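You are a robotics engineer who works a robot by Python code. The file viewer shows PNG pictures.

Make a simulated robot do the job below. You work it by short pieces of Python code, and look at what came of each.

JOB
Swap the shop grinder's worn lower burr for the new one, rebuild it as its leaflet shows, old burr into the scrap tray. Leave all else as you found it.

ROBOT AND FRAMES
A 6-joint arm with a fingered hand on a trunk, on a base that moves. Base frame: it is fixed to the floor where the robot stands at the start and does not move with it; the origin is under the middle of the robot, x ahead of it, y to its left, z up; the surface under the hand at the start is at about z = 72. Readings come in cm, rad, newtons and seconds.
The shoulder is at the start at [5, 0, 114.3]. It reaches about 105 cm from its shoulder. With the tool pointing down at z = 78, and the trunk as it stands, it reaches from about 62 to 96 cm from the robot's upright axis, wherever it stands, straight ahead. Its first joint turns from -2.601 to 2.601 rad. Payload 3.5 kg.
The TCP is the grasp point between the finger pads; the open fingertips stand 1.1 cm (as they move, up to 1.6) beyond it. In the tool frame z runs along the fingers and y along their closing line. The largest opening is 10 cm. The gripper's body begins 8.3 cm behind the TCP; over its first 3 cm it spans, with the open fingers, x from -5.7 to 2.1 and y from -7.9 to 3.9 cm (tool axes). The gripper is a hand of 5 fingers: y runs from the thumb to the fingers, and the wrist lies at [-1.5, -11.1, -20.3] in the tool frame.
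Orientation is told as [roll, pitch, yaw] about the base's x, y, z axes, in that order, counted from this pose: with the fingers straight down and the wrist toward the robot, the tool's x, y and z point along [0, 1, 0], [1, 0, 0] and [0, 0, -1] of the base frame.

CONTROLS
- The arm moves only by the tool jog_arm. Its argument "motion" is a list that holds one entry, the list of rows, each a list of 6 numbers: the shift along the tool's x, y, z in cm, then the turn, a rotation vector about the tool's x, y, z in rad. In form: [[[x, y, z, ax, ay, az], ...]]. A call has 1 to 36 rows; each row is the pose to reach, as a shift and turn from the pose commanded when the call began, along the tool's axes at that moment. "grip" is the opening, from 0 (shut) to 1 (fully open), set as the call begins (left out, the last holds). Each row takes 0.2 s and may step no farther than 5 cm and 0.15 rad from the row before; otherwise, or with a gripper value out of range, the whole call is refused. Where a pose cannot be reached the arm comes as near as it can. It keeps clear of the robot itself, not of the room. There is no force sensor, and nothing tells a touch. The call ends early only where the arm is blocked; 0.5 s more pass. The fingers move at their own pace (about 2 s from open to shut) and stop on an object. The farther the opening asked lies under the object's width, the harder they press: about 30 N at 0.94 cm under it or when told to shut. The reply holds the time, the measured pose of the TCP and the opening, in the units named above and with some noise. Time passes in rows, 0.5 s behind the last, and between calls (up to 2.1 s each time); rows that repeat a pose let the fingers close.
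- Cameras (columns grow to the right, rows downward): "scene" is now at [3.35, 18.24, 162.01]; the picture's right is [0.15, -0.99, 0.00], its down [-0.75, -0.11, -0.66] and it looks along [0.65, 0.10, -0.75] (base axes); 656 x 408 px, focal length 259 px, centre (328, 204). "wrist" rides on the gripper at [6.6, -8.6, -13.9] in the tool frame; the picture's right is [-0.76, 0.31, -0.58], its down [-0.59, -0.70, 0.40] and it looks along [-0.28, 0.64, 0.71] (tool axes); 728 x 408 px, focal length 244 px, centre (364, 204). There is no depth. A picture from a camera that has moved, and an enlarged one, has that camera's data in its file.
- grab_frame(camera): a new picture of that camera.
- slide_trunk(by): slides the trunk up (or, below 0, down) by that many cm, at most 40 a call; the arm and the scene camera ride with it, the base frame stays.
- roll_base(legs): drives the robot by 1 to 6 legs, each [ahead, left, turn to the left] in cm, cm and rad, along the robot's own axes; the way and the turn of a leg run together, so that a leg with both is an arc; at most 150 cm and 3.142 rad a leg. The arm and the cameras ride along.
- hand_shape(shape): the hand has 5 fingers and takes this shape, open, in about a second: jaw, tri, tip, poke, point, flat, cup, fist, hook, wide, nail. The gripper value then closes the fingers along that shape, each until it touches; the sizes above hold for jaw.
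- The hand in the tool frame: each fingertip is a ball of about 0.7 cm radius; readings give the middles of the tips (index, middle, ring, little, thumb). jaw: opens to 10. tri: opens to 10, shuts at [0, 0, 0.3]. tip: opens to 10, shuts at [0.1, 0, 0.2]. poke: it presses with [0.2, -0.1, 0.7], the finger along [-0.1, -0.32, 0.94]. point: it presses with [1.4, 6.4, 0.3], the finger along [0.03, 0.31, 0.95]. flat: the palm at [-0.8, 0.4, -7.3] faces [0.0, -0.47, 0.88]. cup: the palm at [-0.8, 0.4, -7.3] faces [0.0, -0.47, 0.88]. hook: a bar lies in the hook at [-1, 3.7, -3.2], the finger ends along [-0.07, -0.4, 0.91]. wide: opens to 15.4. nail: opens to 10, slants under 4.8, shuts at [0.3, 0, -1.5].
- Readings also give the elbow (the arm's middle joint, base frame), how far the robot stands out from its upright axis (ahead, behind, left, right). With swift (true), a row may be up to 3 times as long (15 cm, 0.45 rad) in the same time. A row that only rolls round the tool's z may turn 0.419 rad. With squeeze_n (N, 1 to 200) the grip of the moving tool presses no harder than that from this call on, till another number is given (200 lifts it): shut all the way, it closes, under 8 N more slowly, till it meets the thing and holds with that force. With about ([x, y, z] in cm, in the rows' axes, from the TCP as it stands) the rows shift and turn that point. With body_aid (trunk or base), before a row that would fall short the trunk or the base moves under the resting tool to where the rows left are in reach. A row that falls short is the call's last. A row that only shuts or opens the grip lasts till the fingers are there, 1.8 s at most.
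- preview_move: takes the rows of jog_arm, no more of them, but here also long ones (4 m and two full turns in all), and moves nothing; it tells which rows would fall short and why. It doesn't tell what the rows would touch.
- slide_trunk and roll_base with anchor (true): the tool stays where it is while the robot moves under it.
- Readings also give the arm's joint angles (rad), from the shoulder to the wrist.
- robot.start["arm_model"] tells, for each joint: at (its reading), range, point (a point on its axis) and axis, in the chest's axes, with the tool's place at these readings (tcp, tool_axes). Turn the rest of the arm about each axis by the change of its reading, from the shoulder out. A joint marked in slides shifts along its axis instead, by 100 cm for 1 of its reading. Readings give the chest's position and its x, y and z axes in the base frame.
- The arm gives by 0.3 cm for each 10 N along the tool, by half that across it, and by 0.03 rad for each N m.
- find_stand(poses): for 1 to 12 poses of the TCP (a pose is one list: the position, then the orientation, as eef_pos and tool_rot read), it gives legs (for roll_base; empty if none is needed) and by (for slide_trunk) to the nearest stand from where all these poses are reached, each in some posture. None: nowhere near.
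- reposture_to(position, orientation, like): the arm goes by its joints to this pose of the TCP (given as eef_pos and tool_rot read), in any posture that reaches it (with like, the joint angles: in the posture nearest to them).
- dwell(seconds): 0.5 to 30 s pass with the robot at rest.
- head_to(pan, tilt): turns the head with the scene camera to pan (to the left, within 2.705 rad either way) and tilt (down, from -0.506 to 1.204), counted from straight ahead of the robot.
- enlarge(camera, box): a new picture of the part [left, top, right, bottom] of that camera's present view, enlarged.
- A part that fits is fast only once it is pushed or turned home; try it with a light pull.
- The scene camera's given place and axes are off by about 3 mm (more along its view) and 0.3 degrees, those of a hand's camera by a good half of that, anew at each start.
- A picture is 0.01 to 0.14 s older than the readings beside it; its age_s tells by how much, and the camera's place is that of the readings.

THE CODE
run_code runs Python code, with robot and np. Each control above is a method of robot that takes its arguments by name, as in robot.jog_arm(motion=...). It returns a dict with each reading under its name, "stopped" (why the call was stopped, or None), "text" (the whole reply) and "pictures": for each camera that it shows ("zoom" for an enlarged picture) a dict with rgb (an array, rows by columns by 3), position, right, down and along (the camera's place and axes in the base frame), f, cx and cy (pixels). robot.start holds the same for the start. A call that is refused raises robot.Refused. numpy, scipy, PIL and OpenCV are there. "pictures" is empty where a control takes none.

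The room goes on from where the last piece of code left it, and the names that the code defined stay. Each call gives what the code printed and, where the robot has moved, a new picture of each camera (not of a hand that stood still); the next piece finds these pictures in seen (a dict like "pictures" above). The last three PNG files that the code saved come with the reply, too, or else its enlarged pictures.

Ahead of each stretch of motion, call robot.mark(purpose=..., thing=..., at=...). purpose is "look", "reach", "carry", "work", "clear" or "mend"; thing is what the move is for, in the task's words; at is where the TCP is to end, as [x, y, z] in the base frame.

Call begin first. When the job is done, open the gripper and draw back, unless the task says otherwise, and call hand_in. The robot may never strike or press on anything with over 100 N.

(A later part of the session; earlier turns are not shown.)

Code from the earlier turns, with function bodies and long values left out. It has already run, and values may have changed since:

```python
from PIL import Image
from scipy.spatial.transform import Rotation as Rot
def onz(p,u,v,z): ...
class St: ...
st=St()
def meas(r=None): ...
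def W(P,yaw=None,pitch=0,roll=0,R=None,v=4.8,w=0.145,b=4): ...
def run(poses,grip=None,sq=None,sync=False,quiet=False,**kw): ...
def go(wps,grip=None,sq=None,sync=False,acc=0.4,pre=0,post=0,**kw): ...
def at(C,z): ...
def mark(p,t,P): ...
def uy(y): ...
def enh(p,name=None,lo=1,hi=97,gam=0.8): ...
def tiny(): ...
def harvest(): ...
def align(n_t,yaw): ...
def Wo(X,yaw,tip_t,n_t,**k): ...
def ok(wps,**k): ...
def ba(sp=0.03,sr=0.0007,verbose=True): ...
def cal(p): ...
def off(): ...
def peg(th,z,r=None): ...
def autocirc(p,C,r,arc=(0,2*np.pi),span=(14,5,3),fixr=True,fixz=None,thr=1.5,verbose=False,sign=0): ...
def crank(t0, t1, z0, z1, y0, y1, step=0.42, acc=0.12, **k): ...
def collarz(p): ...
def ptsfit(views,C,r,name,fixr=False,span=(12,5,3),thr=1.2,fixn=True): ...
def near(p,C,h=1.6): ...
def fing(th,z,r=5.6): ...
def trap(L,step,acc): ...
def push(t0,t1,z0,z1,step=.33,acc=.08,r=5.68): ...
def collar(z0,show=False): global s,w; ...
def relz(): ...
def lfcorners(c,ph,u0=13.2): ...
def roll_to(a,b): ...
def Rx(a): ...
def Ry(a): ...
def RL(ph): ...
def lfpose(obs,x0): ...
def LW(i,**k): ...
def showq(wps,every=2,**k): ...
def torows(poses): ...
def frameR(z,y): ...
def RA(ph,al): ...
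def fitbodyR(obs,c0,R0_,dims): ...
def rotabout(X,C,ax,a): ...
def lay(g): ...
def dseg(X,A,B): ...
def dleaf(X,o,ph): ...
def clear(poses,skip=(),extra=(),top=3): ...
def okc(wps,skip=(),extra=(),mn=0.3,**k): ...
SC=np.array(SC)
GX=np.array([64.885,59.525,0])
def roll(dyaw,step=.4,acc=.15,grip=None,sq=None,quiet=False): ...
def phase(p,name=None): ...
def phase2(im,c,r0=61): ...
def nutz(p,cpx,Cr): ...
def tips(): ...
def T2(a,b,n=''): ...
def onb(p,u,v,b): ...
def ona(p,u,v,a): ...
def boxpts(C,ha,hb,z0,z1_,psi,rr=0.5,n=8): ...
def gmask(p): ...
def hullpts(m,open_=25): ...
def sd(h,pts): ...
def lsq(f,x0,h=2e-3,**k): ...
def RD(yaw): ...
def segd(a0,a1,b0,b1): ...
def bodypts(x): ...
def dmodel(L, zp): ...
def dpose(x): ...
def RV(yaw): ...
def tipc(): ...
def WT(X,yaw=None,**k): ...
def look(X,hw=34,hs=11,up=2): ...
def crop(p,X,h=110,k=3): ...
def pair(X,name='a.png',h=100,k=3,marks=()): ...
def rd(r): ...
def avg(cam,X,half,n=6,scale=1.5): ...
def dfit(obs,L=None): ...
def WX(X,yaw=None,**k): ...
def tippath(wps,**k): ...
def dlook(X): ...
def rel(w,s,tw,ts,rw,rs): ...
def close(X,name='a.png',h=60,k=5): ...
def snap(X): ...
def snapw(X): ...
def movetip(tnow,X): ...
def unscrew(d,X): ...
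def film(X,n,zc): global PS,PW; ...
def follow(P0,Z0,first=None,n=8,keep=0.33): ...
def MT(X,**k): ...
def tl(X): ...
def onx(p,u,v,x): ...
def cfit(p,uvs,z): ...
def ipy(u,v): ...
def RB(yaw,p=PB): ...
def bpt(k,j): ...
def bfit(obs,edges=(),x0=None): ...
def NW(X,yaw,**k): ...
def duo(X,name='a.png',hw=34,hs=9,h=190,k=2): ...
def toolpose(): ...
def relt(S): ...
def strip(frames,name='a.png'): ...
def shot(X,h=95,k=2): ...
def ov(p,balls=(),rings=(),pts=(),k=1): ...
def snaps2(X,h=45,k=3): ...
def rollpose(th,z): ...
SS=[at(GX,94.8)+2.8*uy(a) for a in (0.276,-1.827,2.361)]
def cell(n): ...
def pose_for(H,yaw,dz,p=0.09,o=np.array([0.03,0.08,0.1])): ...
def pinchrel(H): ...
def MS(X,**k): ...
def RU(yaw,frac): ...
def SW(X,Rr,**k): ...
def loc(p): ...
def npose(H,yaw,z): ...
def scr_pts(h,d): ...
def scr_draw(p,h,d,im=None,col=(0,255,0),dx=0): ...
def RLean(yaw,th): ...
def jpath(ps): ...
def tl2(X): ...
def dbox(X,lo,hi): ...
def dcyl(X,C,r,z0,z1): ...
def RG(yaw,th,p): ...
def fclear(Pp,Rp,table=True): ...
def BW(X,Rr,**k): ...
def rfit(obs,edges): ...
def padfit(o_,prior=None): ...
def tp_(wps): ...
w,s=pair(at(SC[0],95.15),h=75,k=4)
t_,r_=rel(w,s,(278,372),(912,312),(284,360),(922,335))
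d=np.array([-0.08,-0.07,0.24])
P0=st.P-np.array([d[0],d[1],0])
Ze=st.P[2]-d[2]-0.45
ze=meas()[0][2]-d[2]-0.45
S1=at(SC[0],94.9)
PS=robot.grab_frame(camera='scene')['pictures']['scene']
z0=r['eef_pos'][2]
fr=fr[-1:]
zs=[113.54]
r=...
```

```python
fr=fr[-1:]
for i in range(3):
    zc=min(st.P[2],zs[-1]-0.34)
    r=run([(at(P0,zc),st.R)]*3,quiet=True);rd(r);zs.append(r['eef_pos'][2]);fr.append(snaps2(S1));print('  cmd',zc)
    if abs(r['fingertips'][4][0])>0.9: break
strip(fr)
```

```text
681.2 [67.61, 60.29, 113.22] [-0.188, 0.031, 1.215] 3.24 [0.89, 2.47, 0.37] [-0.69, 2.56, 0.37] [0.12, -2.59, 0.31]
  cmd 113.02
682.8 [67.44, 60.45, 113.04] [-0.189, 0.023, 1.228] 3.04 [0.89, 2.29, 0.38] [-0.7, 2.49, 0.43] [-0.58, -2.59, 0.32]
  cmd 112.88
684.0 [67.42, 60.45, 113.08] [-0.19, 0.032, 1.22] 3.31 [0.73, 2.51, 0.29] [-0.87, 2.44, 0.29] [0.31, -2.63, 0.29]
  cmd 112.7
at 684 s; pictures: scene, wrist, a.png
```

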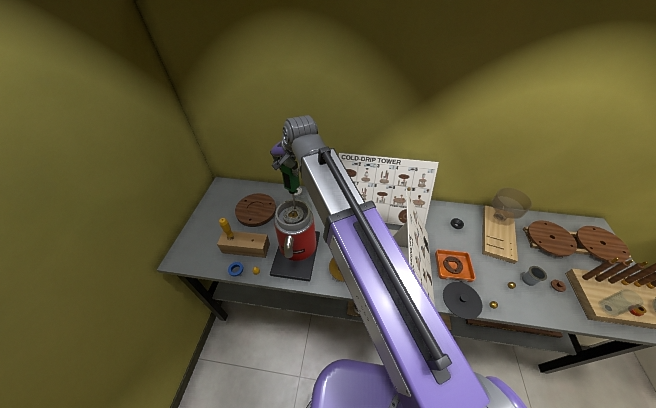

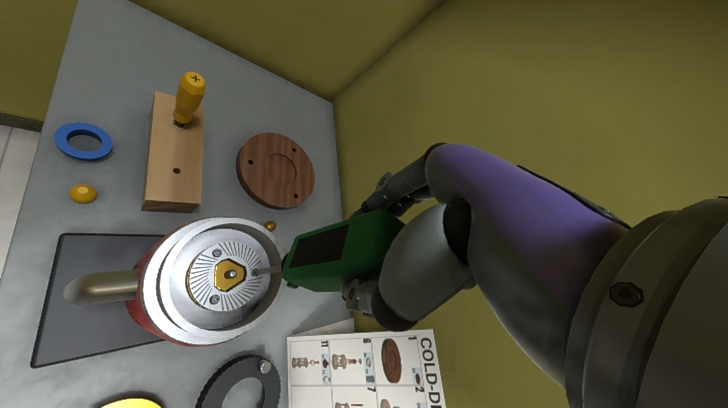

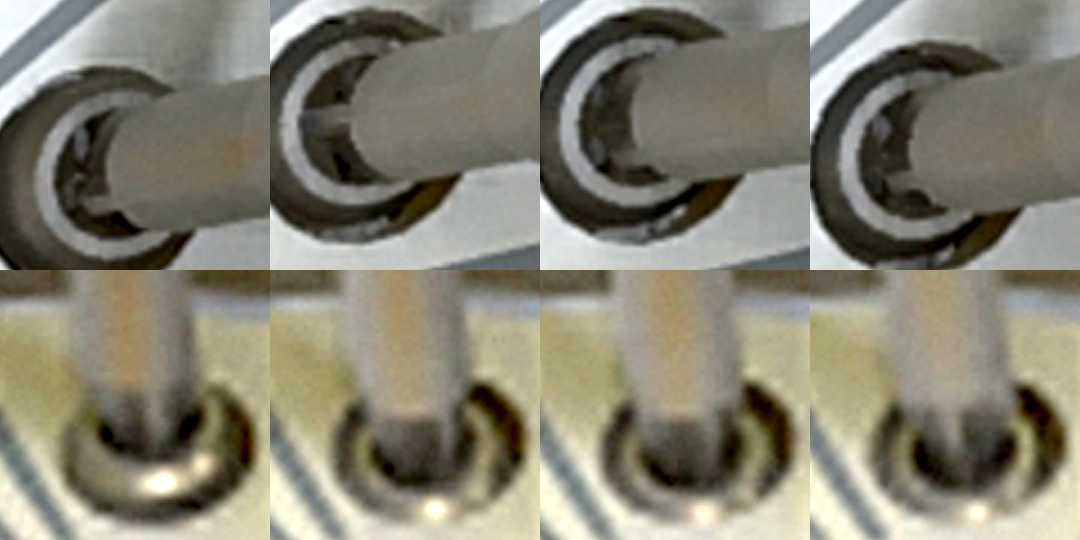

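```python
PW=robot.grab_frame(camera='wrist')['pictures']['wrist']
fr=fr[-1:]+[snaps2(S1) for i in range(3)];strip(fr)
w4,s4=dlook(at(SC[0],94.5))
```

```text
at 688 s; pictures: a.png, b.png, c.png
```

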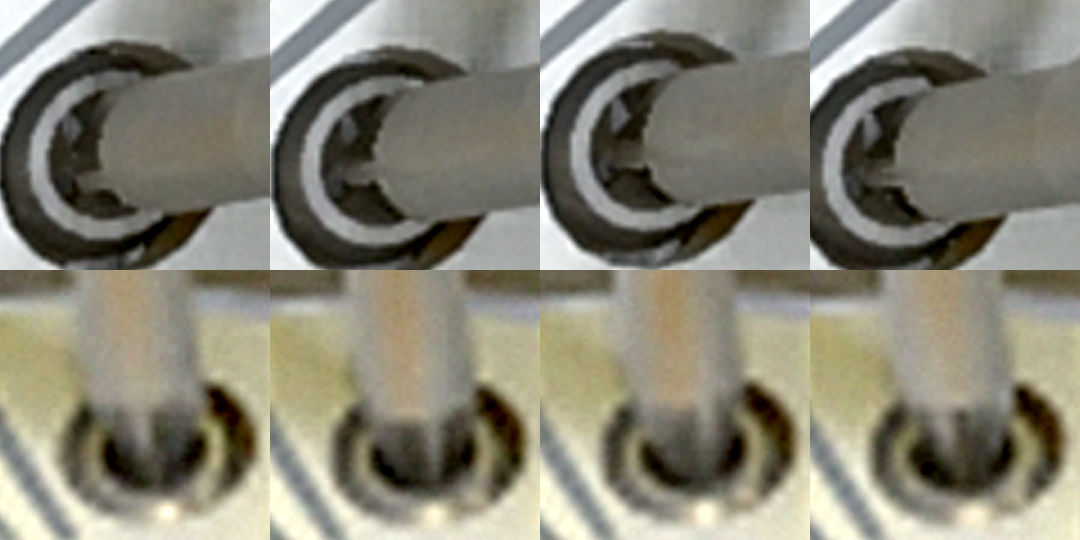

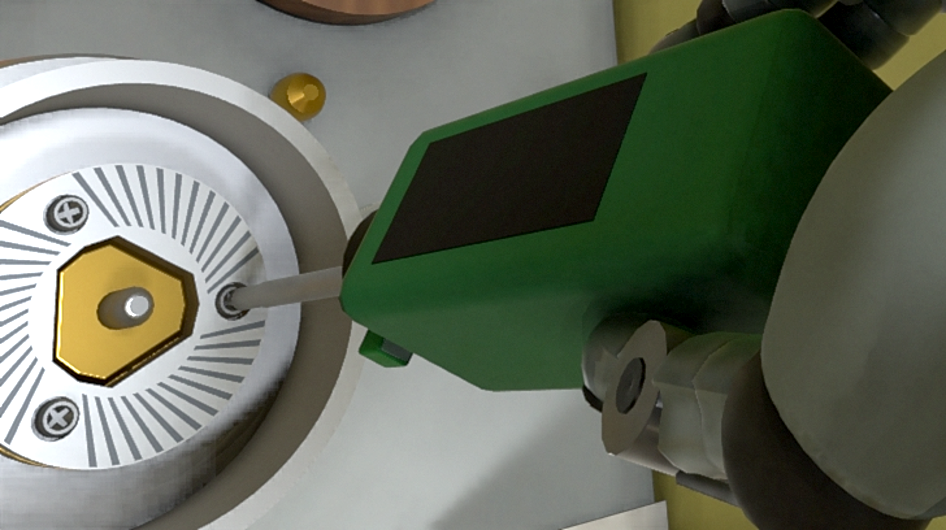

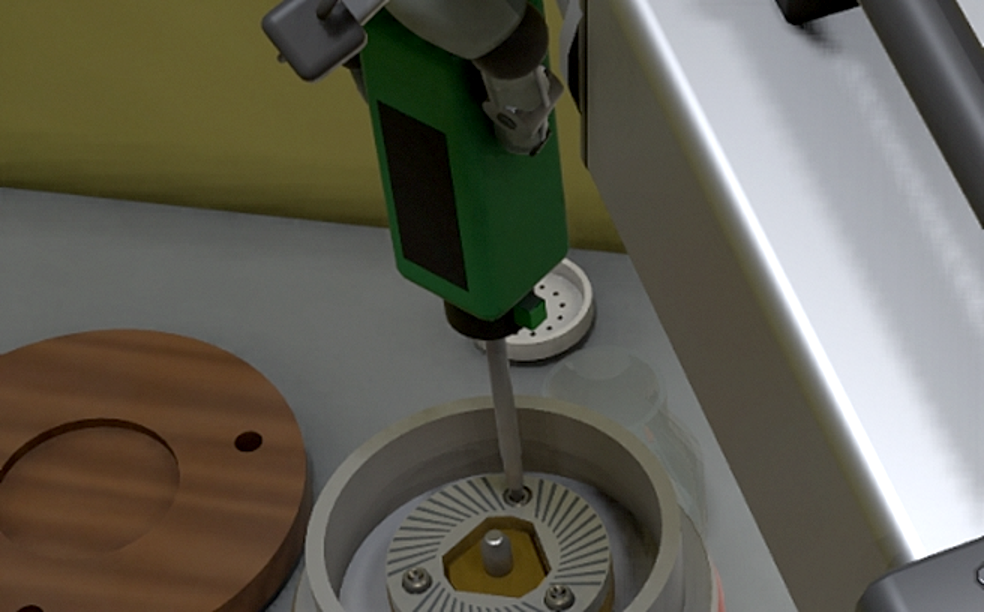

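```python
PS0=P0.copy();dS=np.array(SC[1])[:2]-np.array(SC[0])[:2]
P1=at(P0[:2]+dS,114.85)
mark('reach','burr screw',P1)
go([W(at(P0,115.5),v=1.4,b=0.7),W(at(P1,115.5),v=2.5,b=0.6),W(P1,v=1.0)]);tips()
w,s=pair(at(SC[1],95.2),h=100,k=3);w4,s4=dlook(at(SC[1],95.7))
```

```text
t 690.3 n 6 stop None pos [ 64.22  56.81 114.57] rpy [-0.187, 0.031, 1.215] gap 3.21 err [ 0.324  0.206 -0.28 ] [-0.006  0.004 -0.004]
   tips [0.87, 2.41, 0.32] [-0.75, 2.66, 0.42] [-0.27, -2.53, 0.13] gap 3.21
at 690 s; pictures: scene, wrist, a.png, b.png, c.png
```

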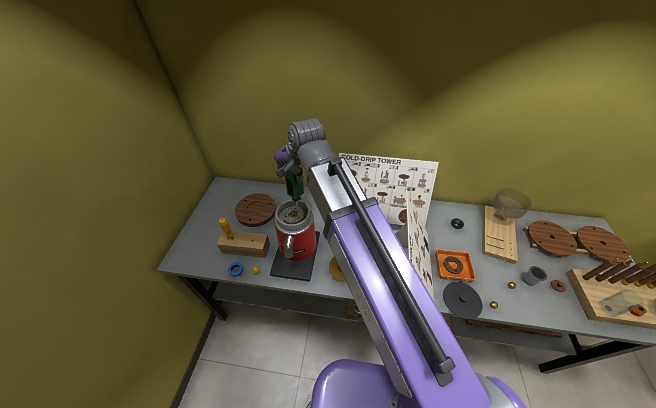

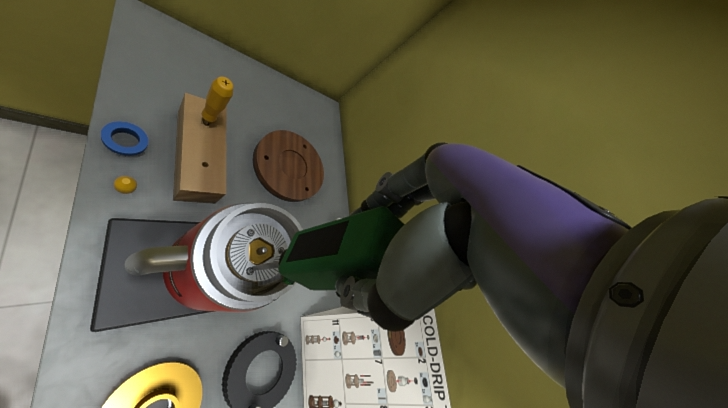

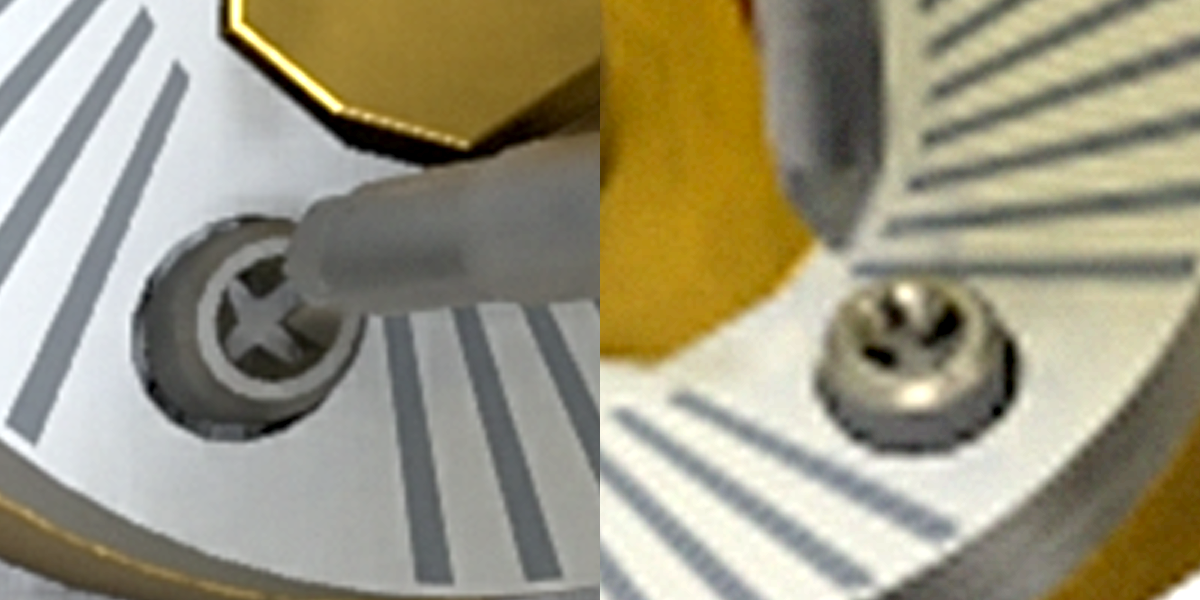

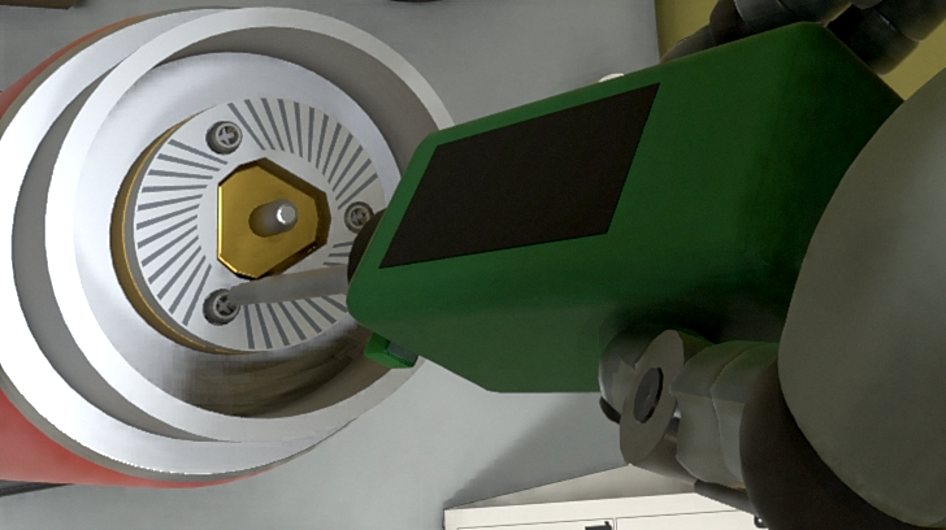

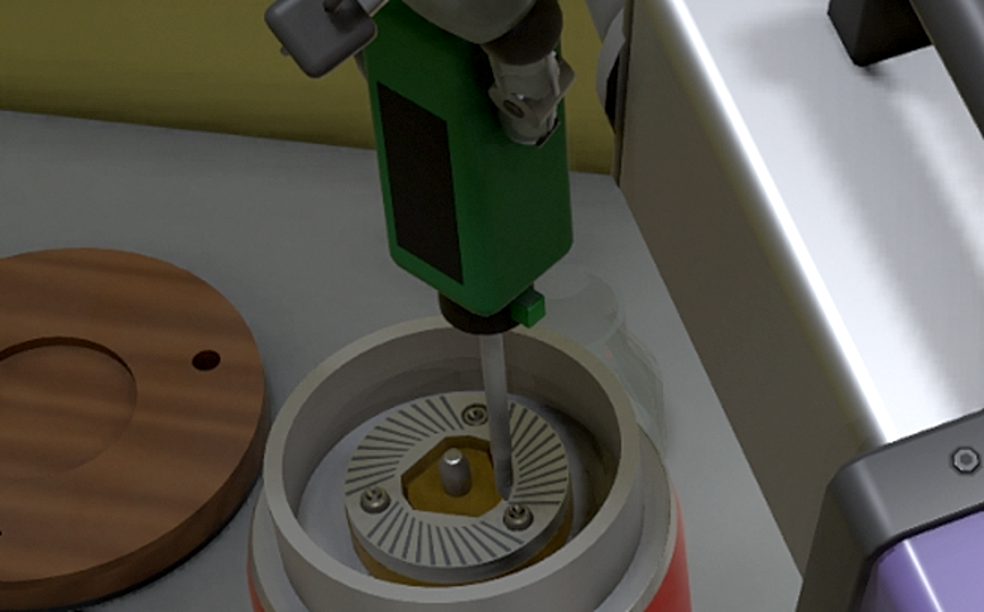

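```python
t_,r_=rel(w,s,(298,260),(840,243),(277,318),(908,322))
x=dfit([(w4,'bf',(379,268)),(w4,'bb',(437,146)),(w4,'tb',(660,83)),(w4,'tf',(608,232)),(w,'tip',(298,260)),(s4,'bf',(463,284)),(s4,'bb',(397,244)),(s4,'tb',(377,81)),(s4,'tf',(446,122)),(s,'tip',(840,243))])
sA=avg('scene',at(GX,94.8),11,n=8,scale=1.5)
Image.fromarray(np.hstack([enh(crop(sA,X,45,4),hi=99.7)['rgb'] for X in SS])).save('b.png')
```

```text
tip [63.8  56.84 96.07] ab [76.66 37.75 96.07] [0. 0.]
ring [64.1  56.71 95.15] ab [76.92 37.54 95.15] [0. 0.]
tip-ring [-0.305  0.127  0.918]
    [array([-0.25,  0.15,  0.77]), array([-0.3 ,  0.13,  0.92]), array([-0.36,  0.1 ,  1.07])]
    [array([-0.21,  0.2 ,  0.77]), array([-0.31,  0.13,  0.92]), array([-0.41,  0.06,  1.07])]
[ 64.254  56.493 118.156   0.016   0.021   1.33 ] res 0.05 top in tool [-0.804 -0.397 -3.487] down in tool [0.21  0.038 0.977] e1 in tool [ 0.105  0.993 -0.062] tip [63.793 56.839 96.084]
at 690 s; pictures: b.png
```

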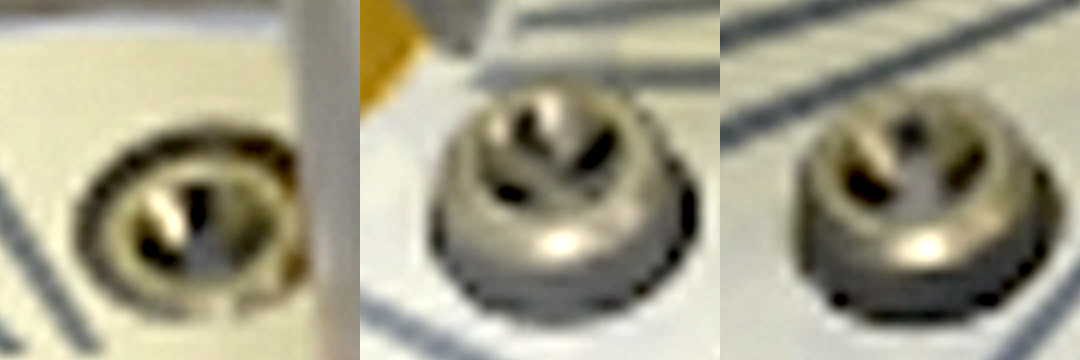

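```python
d=t_-r_;dR=Rot.from_rotvec([-0.016,-0.021,0]).as_matrix()
T=t_+dR@(st.P-t_)-[d[0]-0.04,d[1],d[2]-0.3]
mark('reach','burr screw',T)
Pa,Ra=meas();tipt=Ra.T@(t_-Pa)
run([(0.3*st.P+0.7*T,dR@st.R),(T,dR@st.R)]);tips()
Pb,Rb=meas();print('predicted tip-ring',Pb+Rb@tipt-r_)
w,s=pair(at(SC[1],95.15),h=75,k=4)
```

```text
t 691.0 n 2 stop None pos [ 63.9   56.92 114.1 ] rpy [-0.213, 0.04, 1.214] gap 3.21 err [ 0.053  0.143 -0.131] [-0.007  0.003 -0.004]
   tips [0.87, 2.41, 0.32] [-0.75, 2.66, 0.42] [-0.42, -2.65, 0.17] gap 3.21
predicted tip-ring [-0.233 -0.086  0.446]
at 691 s; pictures: scene, wrist, a.png
```

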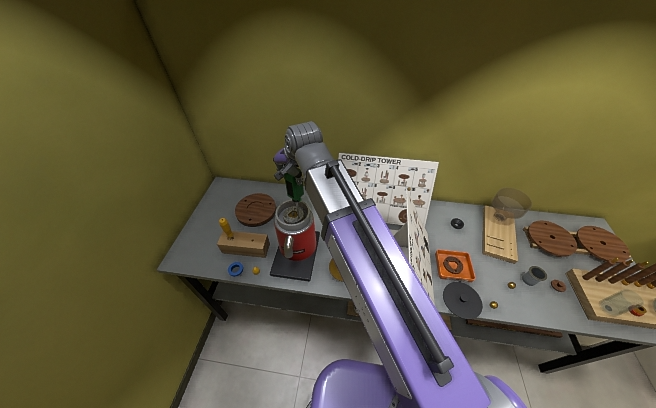

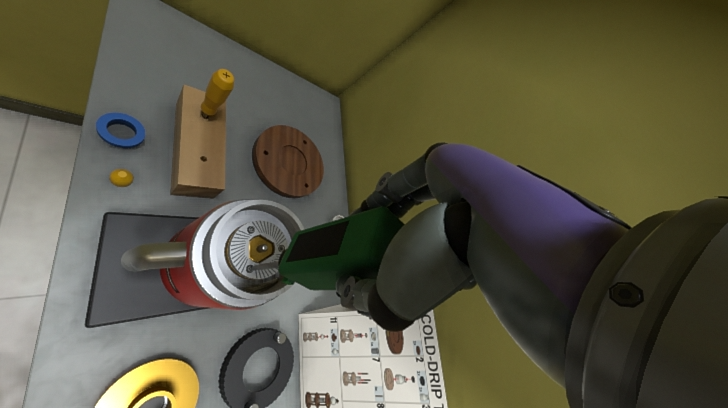

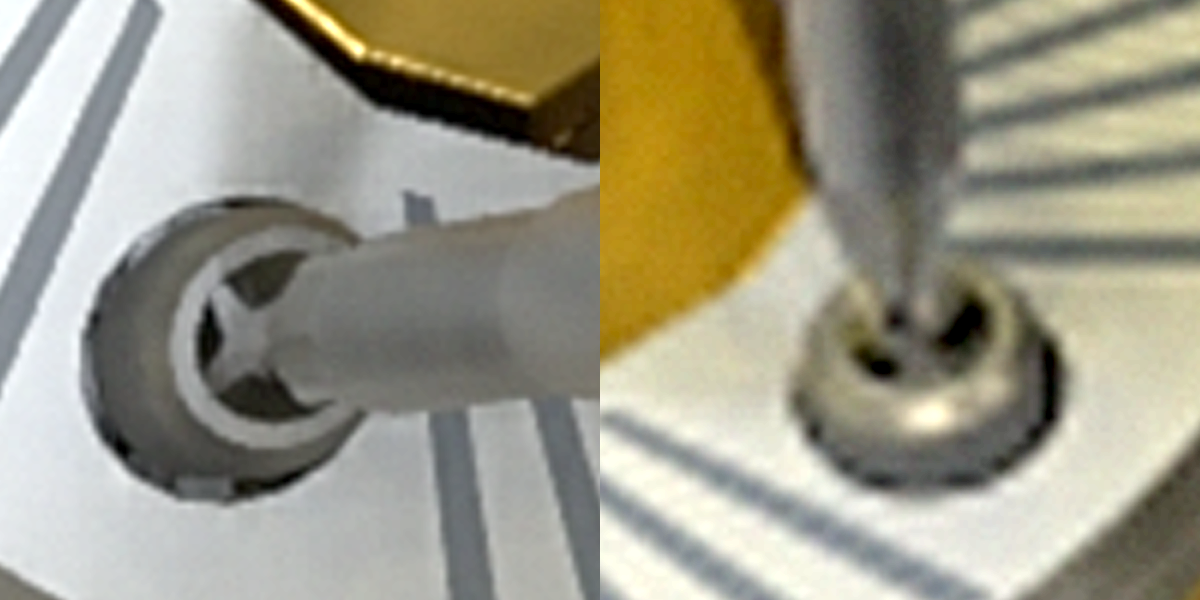

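```python
t_,r2=rel(w,s,(282,343),(902,313),(279,336),(912,325))
for dz in (.25,.35,.45): print(dz,[np.round(onz(p,*a,r_[2]+dz)-onz(p,*b,r_[2]),2) for p,a,b in ((w,(282,343),(279,336)),(s,(902,313),(912,325)))])
r=robot.enlarge(camera='wrist',box=[235,240,356,308]);print(r['text'][:300]);tiny()
```

```text
tip [64.04 56.65 95.34] ab [76.83 37.5  95.34] [0.06 0.06]
ring [64.1  56.68 95.16] ab [76.91 37.52 95.16] [0.03 0.03]
tip-ring [-0.066 -0.032  0.179]
    [array([ 0.01, -0.02,  0.03]), array([-0.05, -0.04,  0.18]), array([-0.11, -0.07,  0.33])]
    [array([0.02, 0.05, 0.03]), array([-0.08, -0.02,  0.18]), array([-0.18, -0.09,  0.33])]
0.25 [array([-0.08, -0.05,  0.25]), array([-0.13, -0.05,  0.25])]
0.35 [array([-0.11, -0.07,  0.35]), array([-0.2 , -0.1 ,  0.35])]
0.45 [array([-0.15, -0.08,  0.45]), array([-0.26, -0.14,  0.45])]
6.00 times; it has an f, cx and cy of its own
at 691 s; pictures: t.png
```

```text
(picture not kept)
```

```python
d=np.array([-0.1,-0.05,0.28])
P0=st.P-np.array([d[0],d[1],0]);Zr=st.P[2]-d[2];zr=meas()[0][2]-d[2];print('level with ring: cmd',Zr,'meas',zr)
S1=at(SC[1],94.9)
def drive(P0,Zr,zr,S1):
    global PS,PW
    mark('work','burr screw',at(P0,Zr-1.3))
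    PS=robot.grab_frame(camera='scene')['pictures']['scene'];PW=robot.grab_frame(camera='wrist')['pictures']['wrist'];fr=[snaps2(S1)]
    r=run([(at(P0,Zr+z),st.R) for z in (.1,-.2,-.5,-.75,-.9,-.95,-.98,-1.0,-1.02)],quiet=True);rd(r);print('   down',r['eef_pos'][2]-zr)
    PW=robot.grab_frame(camera='wrist')['pictures']['wrist'];fr.append(snaps2(S1))
    if abs(r['fingertips'][4][0])<1.0 and r['eef_pos'][2]<zr-0.3:
        z=r['eef_pos'][2]
        r=run([(at(P0,z-0.3-0.03*i),st.R) for i in range(9)],quiet=True);rd(r);print('   down',r['eef_pos'][2]-zr,'cmd',st.P[2]);fr.append(snaps2(S1))
    strip(fr);return fr
fr=drive(P0,Zr,zr,S1)
```

```text
level with ring: cmd 113.95101062108395 meas 113.82
692.9 [64.07, 57.27, 113.37] [-0.215, 0.031, 1.214] 3.13 [0.87, 2.41, 0.32] [-0.72, 2.64, 0.38] [-0.49, -2.6, 0.16]
   down -0.44999999999998863
695.6 [63.89, 57.27, 113.19] [-0.217, 0.031, 1.214] 3.19 [0.87, 2.41, 0.32] [-0.72, 2.64, 0.38] [-0.27, -2.67, 0.19]
   down -0.6299999999999955 cmd 112.83000000000001
at 696 s; pictures: scene, wrist, a.png
```

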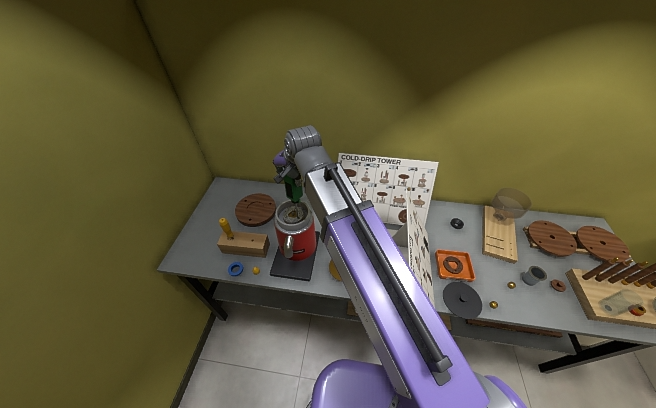

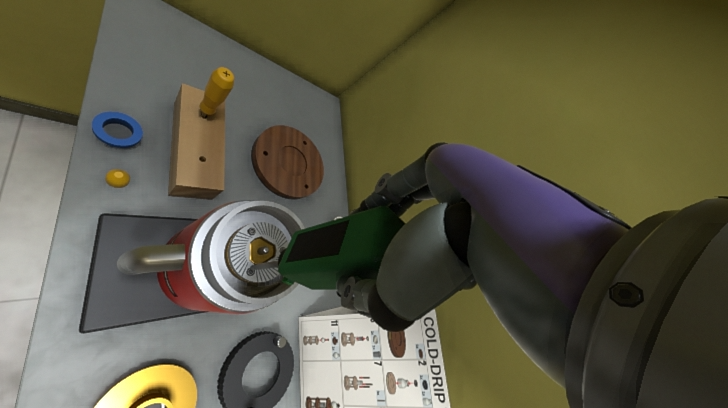

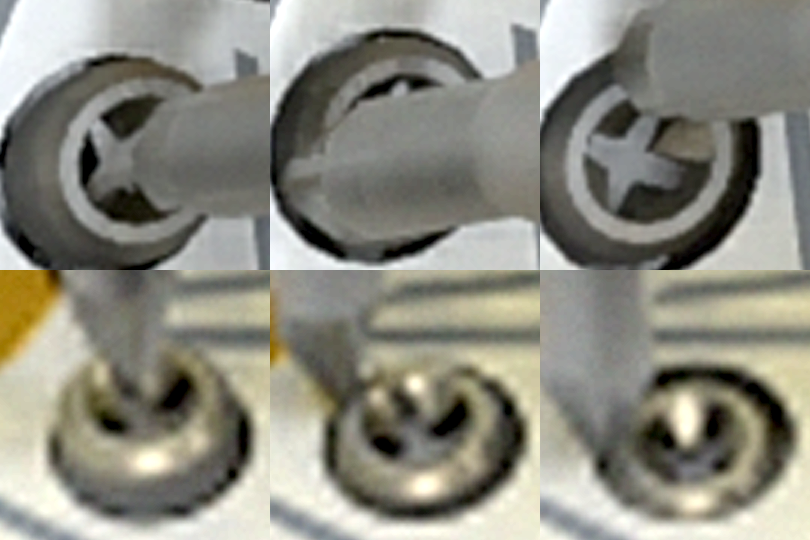

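```python
mark('mend','burr screw',at(P0,Zr+0.1))
r=run([(at(P0,Zr-0.5),st.R),(at(P0,Zr+0.1),st.R)],quiet=True);rd(r)
w,s=pair(at(SC[1],94.8),h=75,k=4);w4,s4=dlook(at(SC[1],95.2))
```

```text
697.0 [64.1, 57.06, 113.93] [-0.215, 0.038, 1.214] 3.12 [0.87, 2.41, 0.32] [-0.72, 2.64, 0.38] [-0.27, -2.67, 0.19]
at 697 s; pictures: scene, wrist, a.png, b.png, c.png
```

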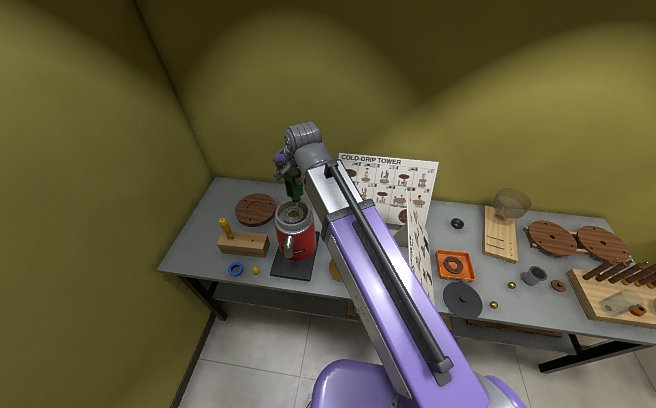

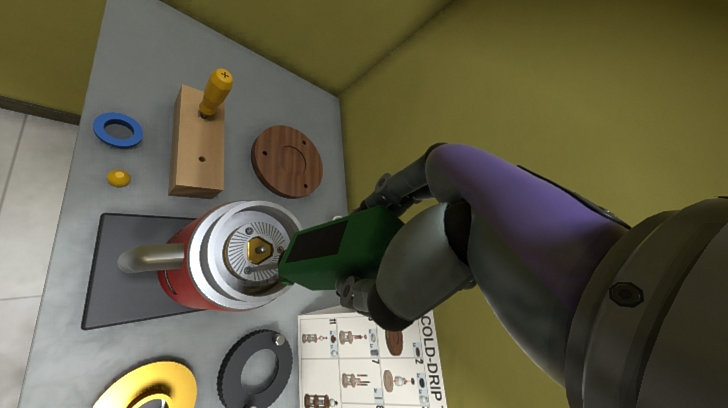

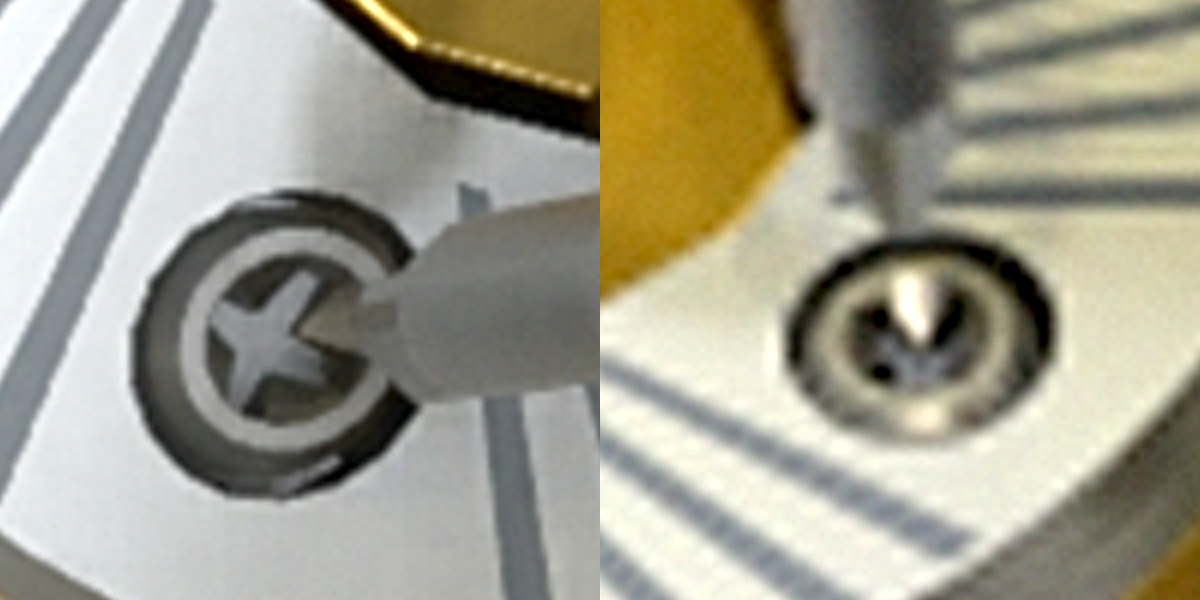

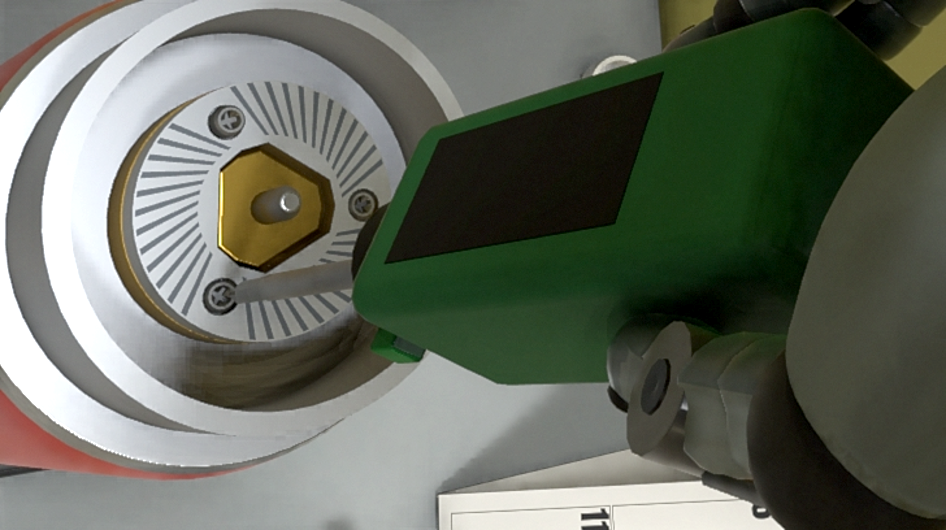

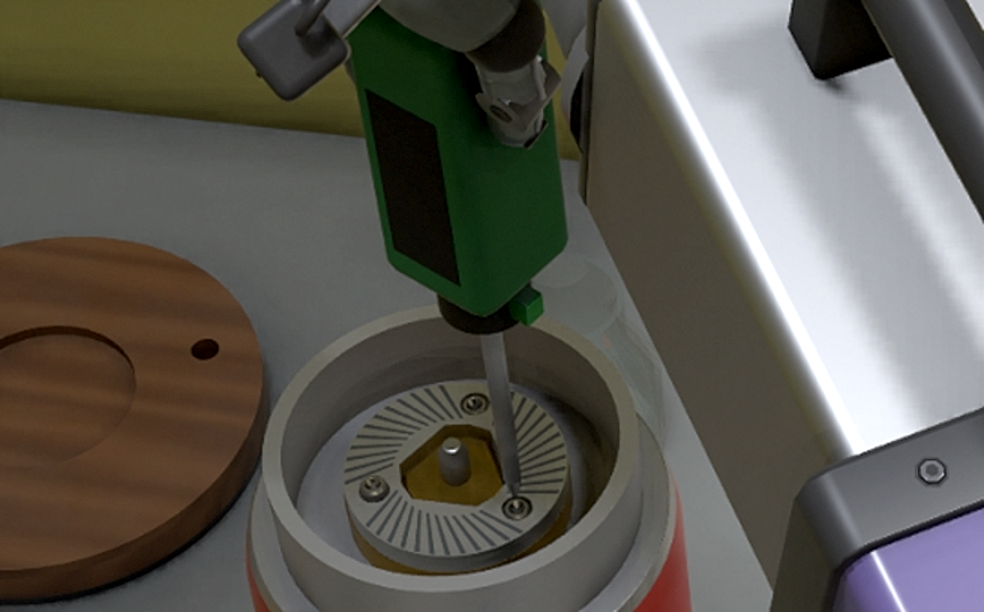

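```python
t_,r_=rel(w,s,(372,313),(897,232),(292,337),(915,330))
x=dfit([(w4,'bf',(385,263)),(w4,'bb',(440,140)),(w4,'tb',(664,71)),(w4,'tf',(615,223)),(w,'tip',(372,313)),(s4,'bf',(460,286)),(s4,'bb',(394,247)),(s4,'tb',(366,88)),(s4,'tf',(436,126)),(s,'tip',(897,232))])
sA=avg('scene',at(GX,94.8),11,n=10,scale=1.5)
ims=[]
for X in SS:
    c=crop(sA,X,45,4);im=enh(c,hi=99.7)['rgb'].copy();ims.append(im)
Image.fromarray(np.hstack(ims)).save('b.png');print(st.P,meas()[0])
```

```text
tip [64.24 56.78 95.19] ab [77.06 37.57 95.19] [0.04 0.04]
ring [64.18 56.72 94.69] ab [76.99 37.53 94.69] [0.04 0.04]
tip-ring [0.053 0.06  0.5  ]
    [array([0.11, 0.08, 0.35]), array([0.05, 0.06, 0.5 ]), array([-0.  ,  0.04,  0.65])]
    [array([0.15, 0.13, 0.35]), array([0.05, 0.06, 0.5 ]), array([-0.04, -0.01,  0.65])]
[ 64.299  57.044 117.372  -0.013   0.005   1.35 ] res 0.05 top in tool [-0.922 -0.076 -3.321] down in tool [0.213 0.024 0.977] e1 in tool [ 0.127  0.99  -0.052] tip [64.193 56.751 95.294]
[ 63.947  56.827 114.051] [ 64.1   57.06 113.93]
at 697 s; pictures: b.png
```

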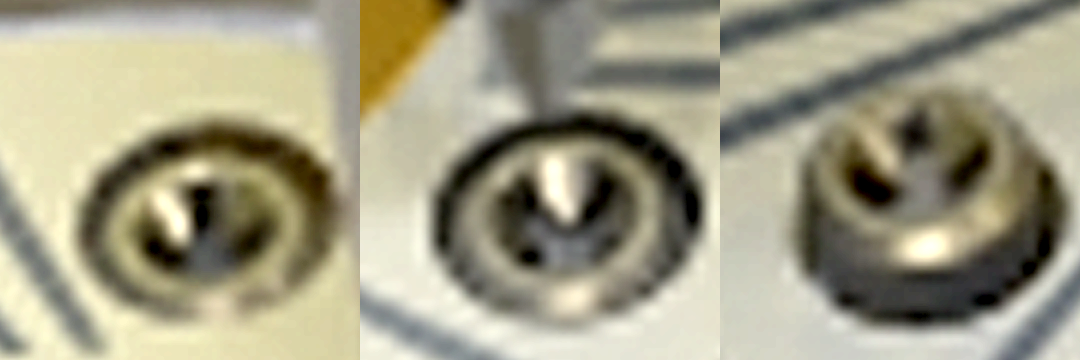

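```python
d=np.array([0.04,0.04,0.55]);e1=uy(1.215)
P0=st.P-np.array([d[0]-0.04,d[1],0]);Zr=st.P[2]-d[2];zr=meas()[0][2]-d[2];print('level with ring: cmd',Zr,'meas',zr)
S1=at(SC[1],94.6)
mark('work','burr screw',at(P0,Zr-1.0))
PS=robot.grab_frame(camera='scene')['pictures']['scene'];PW=robot.grab_frame(camera='wrist')['pictures']['wrist'];fr=[snaps2(S1)]
r=run([(at(P0,Zr+z)-k*e1,st.R) for z,k in ((.25,0),(0,0),(-.25,0),(-.45,0.02),(-.6,.06))],quiet=True);rd(r);print('   down',r['eef_pos'][2]-zr)
PW=robot.grab_frame(camera='wrist')['pictures']['wrist'];fr.append(snaps2(S1));strip(fr)
```

```text
level with ring: cmd 113.50101062108395 meas 113.38000000000001
698.3 [64.06, 57.07, 113.13] [-0.217, 0.035, 1.214] 3.23 [0.87, 2.41, 0.32] [-0.72, 2.64, 0.38] [-0.35, -2.46, 0.18]
   down -0.2500000000000142
at 699 s; pictures: scene, wrist, a.png
```

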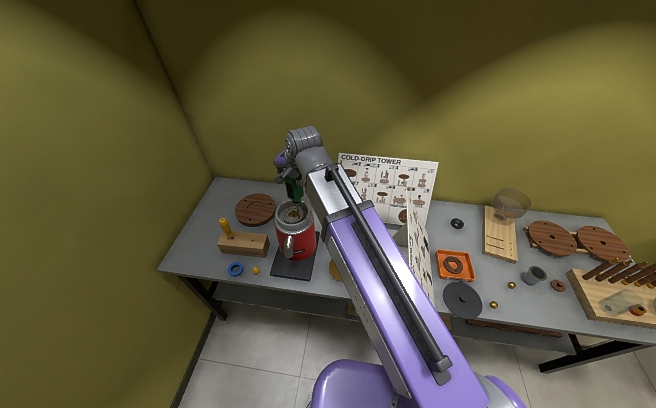

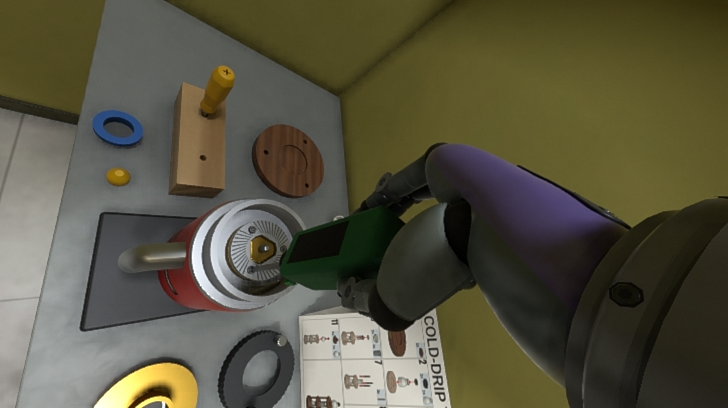

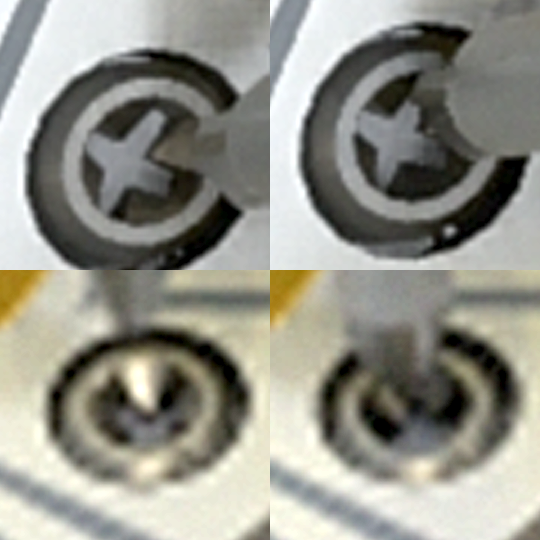

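```python
w,s=pair(at(SC[1],94.7),h=75,k=4)
```

```text
at 699 s; pictures: a.png
```

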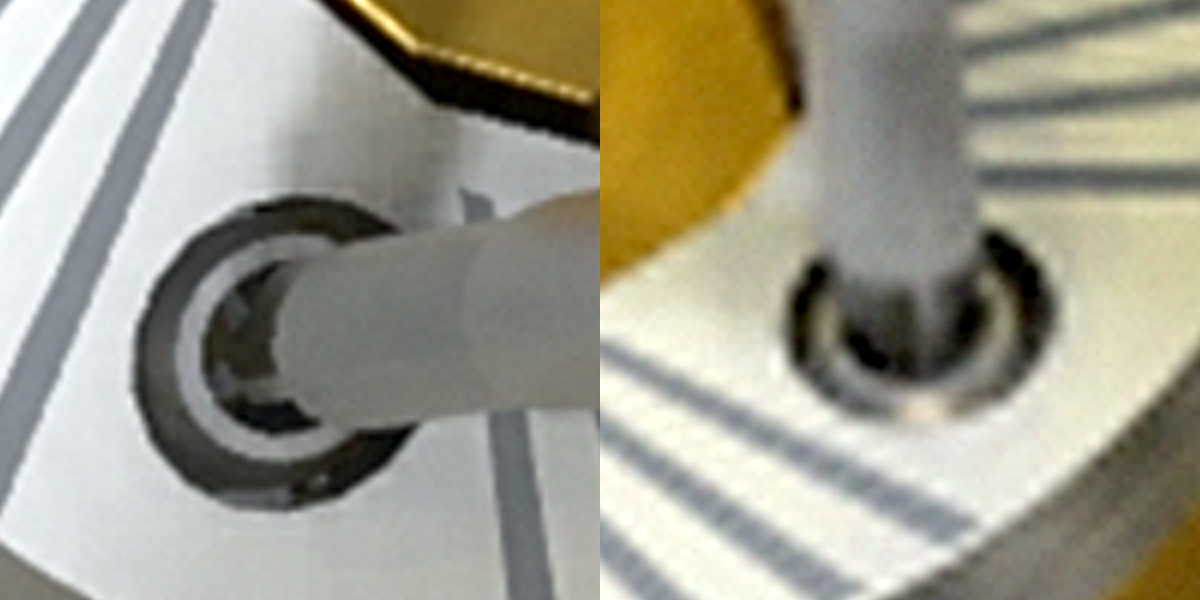

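```python
Pq=st.P.copy();fr=[snaps2(S1)]
r=run([(Pq+[0,0,z]-k*e1,st.R) for z,k in ((-.15,.03),(-.28,.06),(-.32,.06),(-.34,.06))],quiet=True);rd(r);print('cmd',st.P);fr.append(snaps2(S1))
r=run([(st.P+[0,0,-0.04],st.R)]*2,quiet=True);rd(r);fr.append(snaps2(S1));fr.append(snaps2(S1));strip(fr)
```

```text
700.7 [63.79, 57.01, 112.86] [-0.217, 0.03, 1.223] 3.12 [0.9, 2.17, 0.26] [-0.63, 2.53, 0.36] [-1.09, -2.57, 0.21]
cmd [ 63.905  56.675 112.561]
701.9 [63.95, 57.02, 112.78] [-0.215, 0.031, 1.219] 3.11 [0.82, 2.15, 0.36] [-0.65, 2.74, 0.34] [-0.87, -2.65, 0.22]
at 703 s; pictures: scene, wrist, a.png
```

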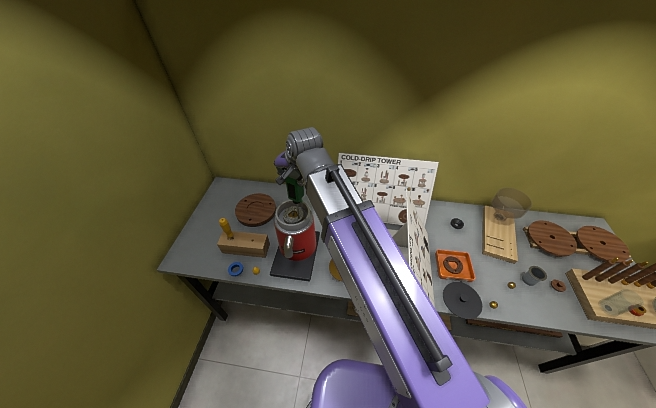

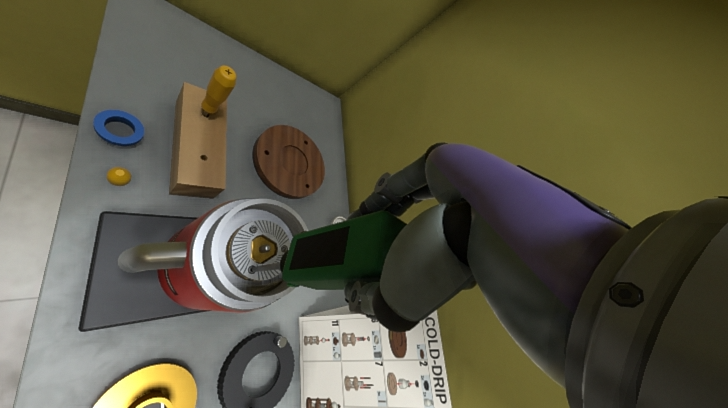

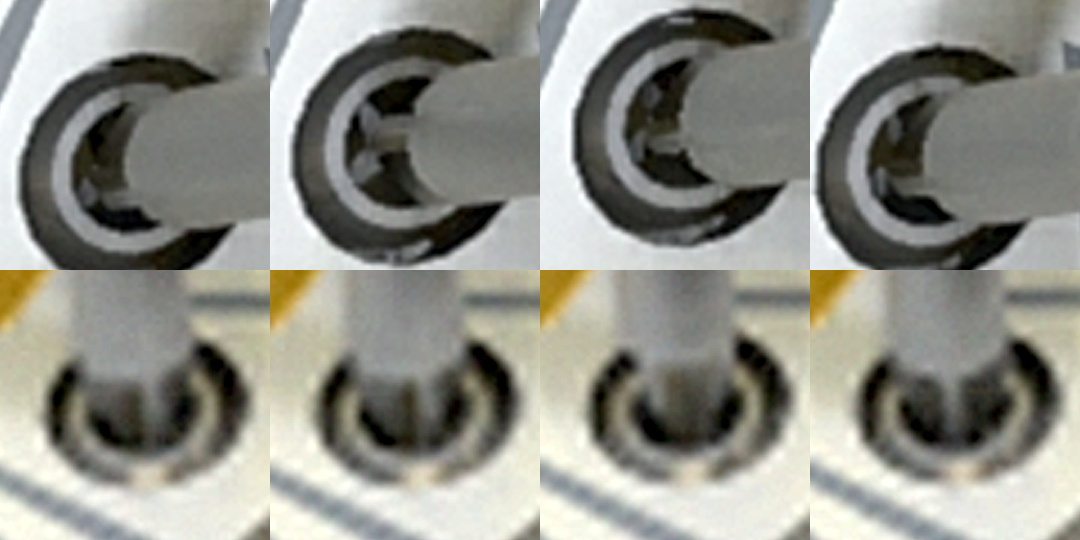

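```python
P0=st.P.copy();dS=np.array(SC[2])[:2]-np.array(SC[1])[:2]
P1=at(P0[:2]+dS+[0.05,0.08],114.3)
mark('reach','burr screw',P1)
go([W(at(P0,115.2),v=1.4,b=0.7),W(at(P1,115.2),v=2.5,b=0.6),W(P1,v=1.0)]);tips()
w,s=pair(at(SC[2],95.2),h=100,k=3);w4,s4=dlook(at(SC[2],95.7))
```

```text
t 704.5 n 6 stop None pos [ 62.86  61.74 114.08] rpy [-0.214, 0.041, 1.215] gap 3.05 err [ 0.175  0.286 -0.22 ] [-0.008  0.003 -0.003]
   tips [0.82, 2.15, 0.36] [-0.79, 2.74, 0.41] [-1.16, -2.43, 0.15] gap 3.05
at 705 s; pictures: scene, wrist, a.png, b.png, c.png
```

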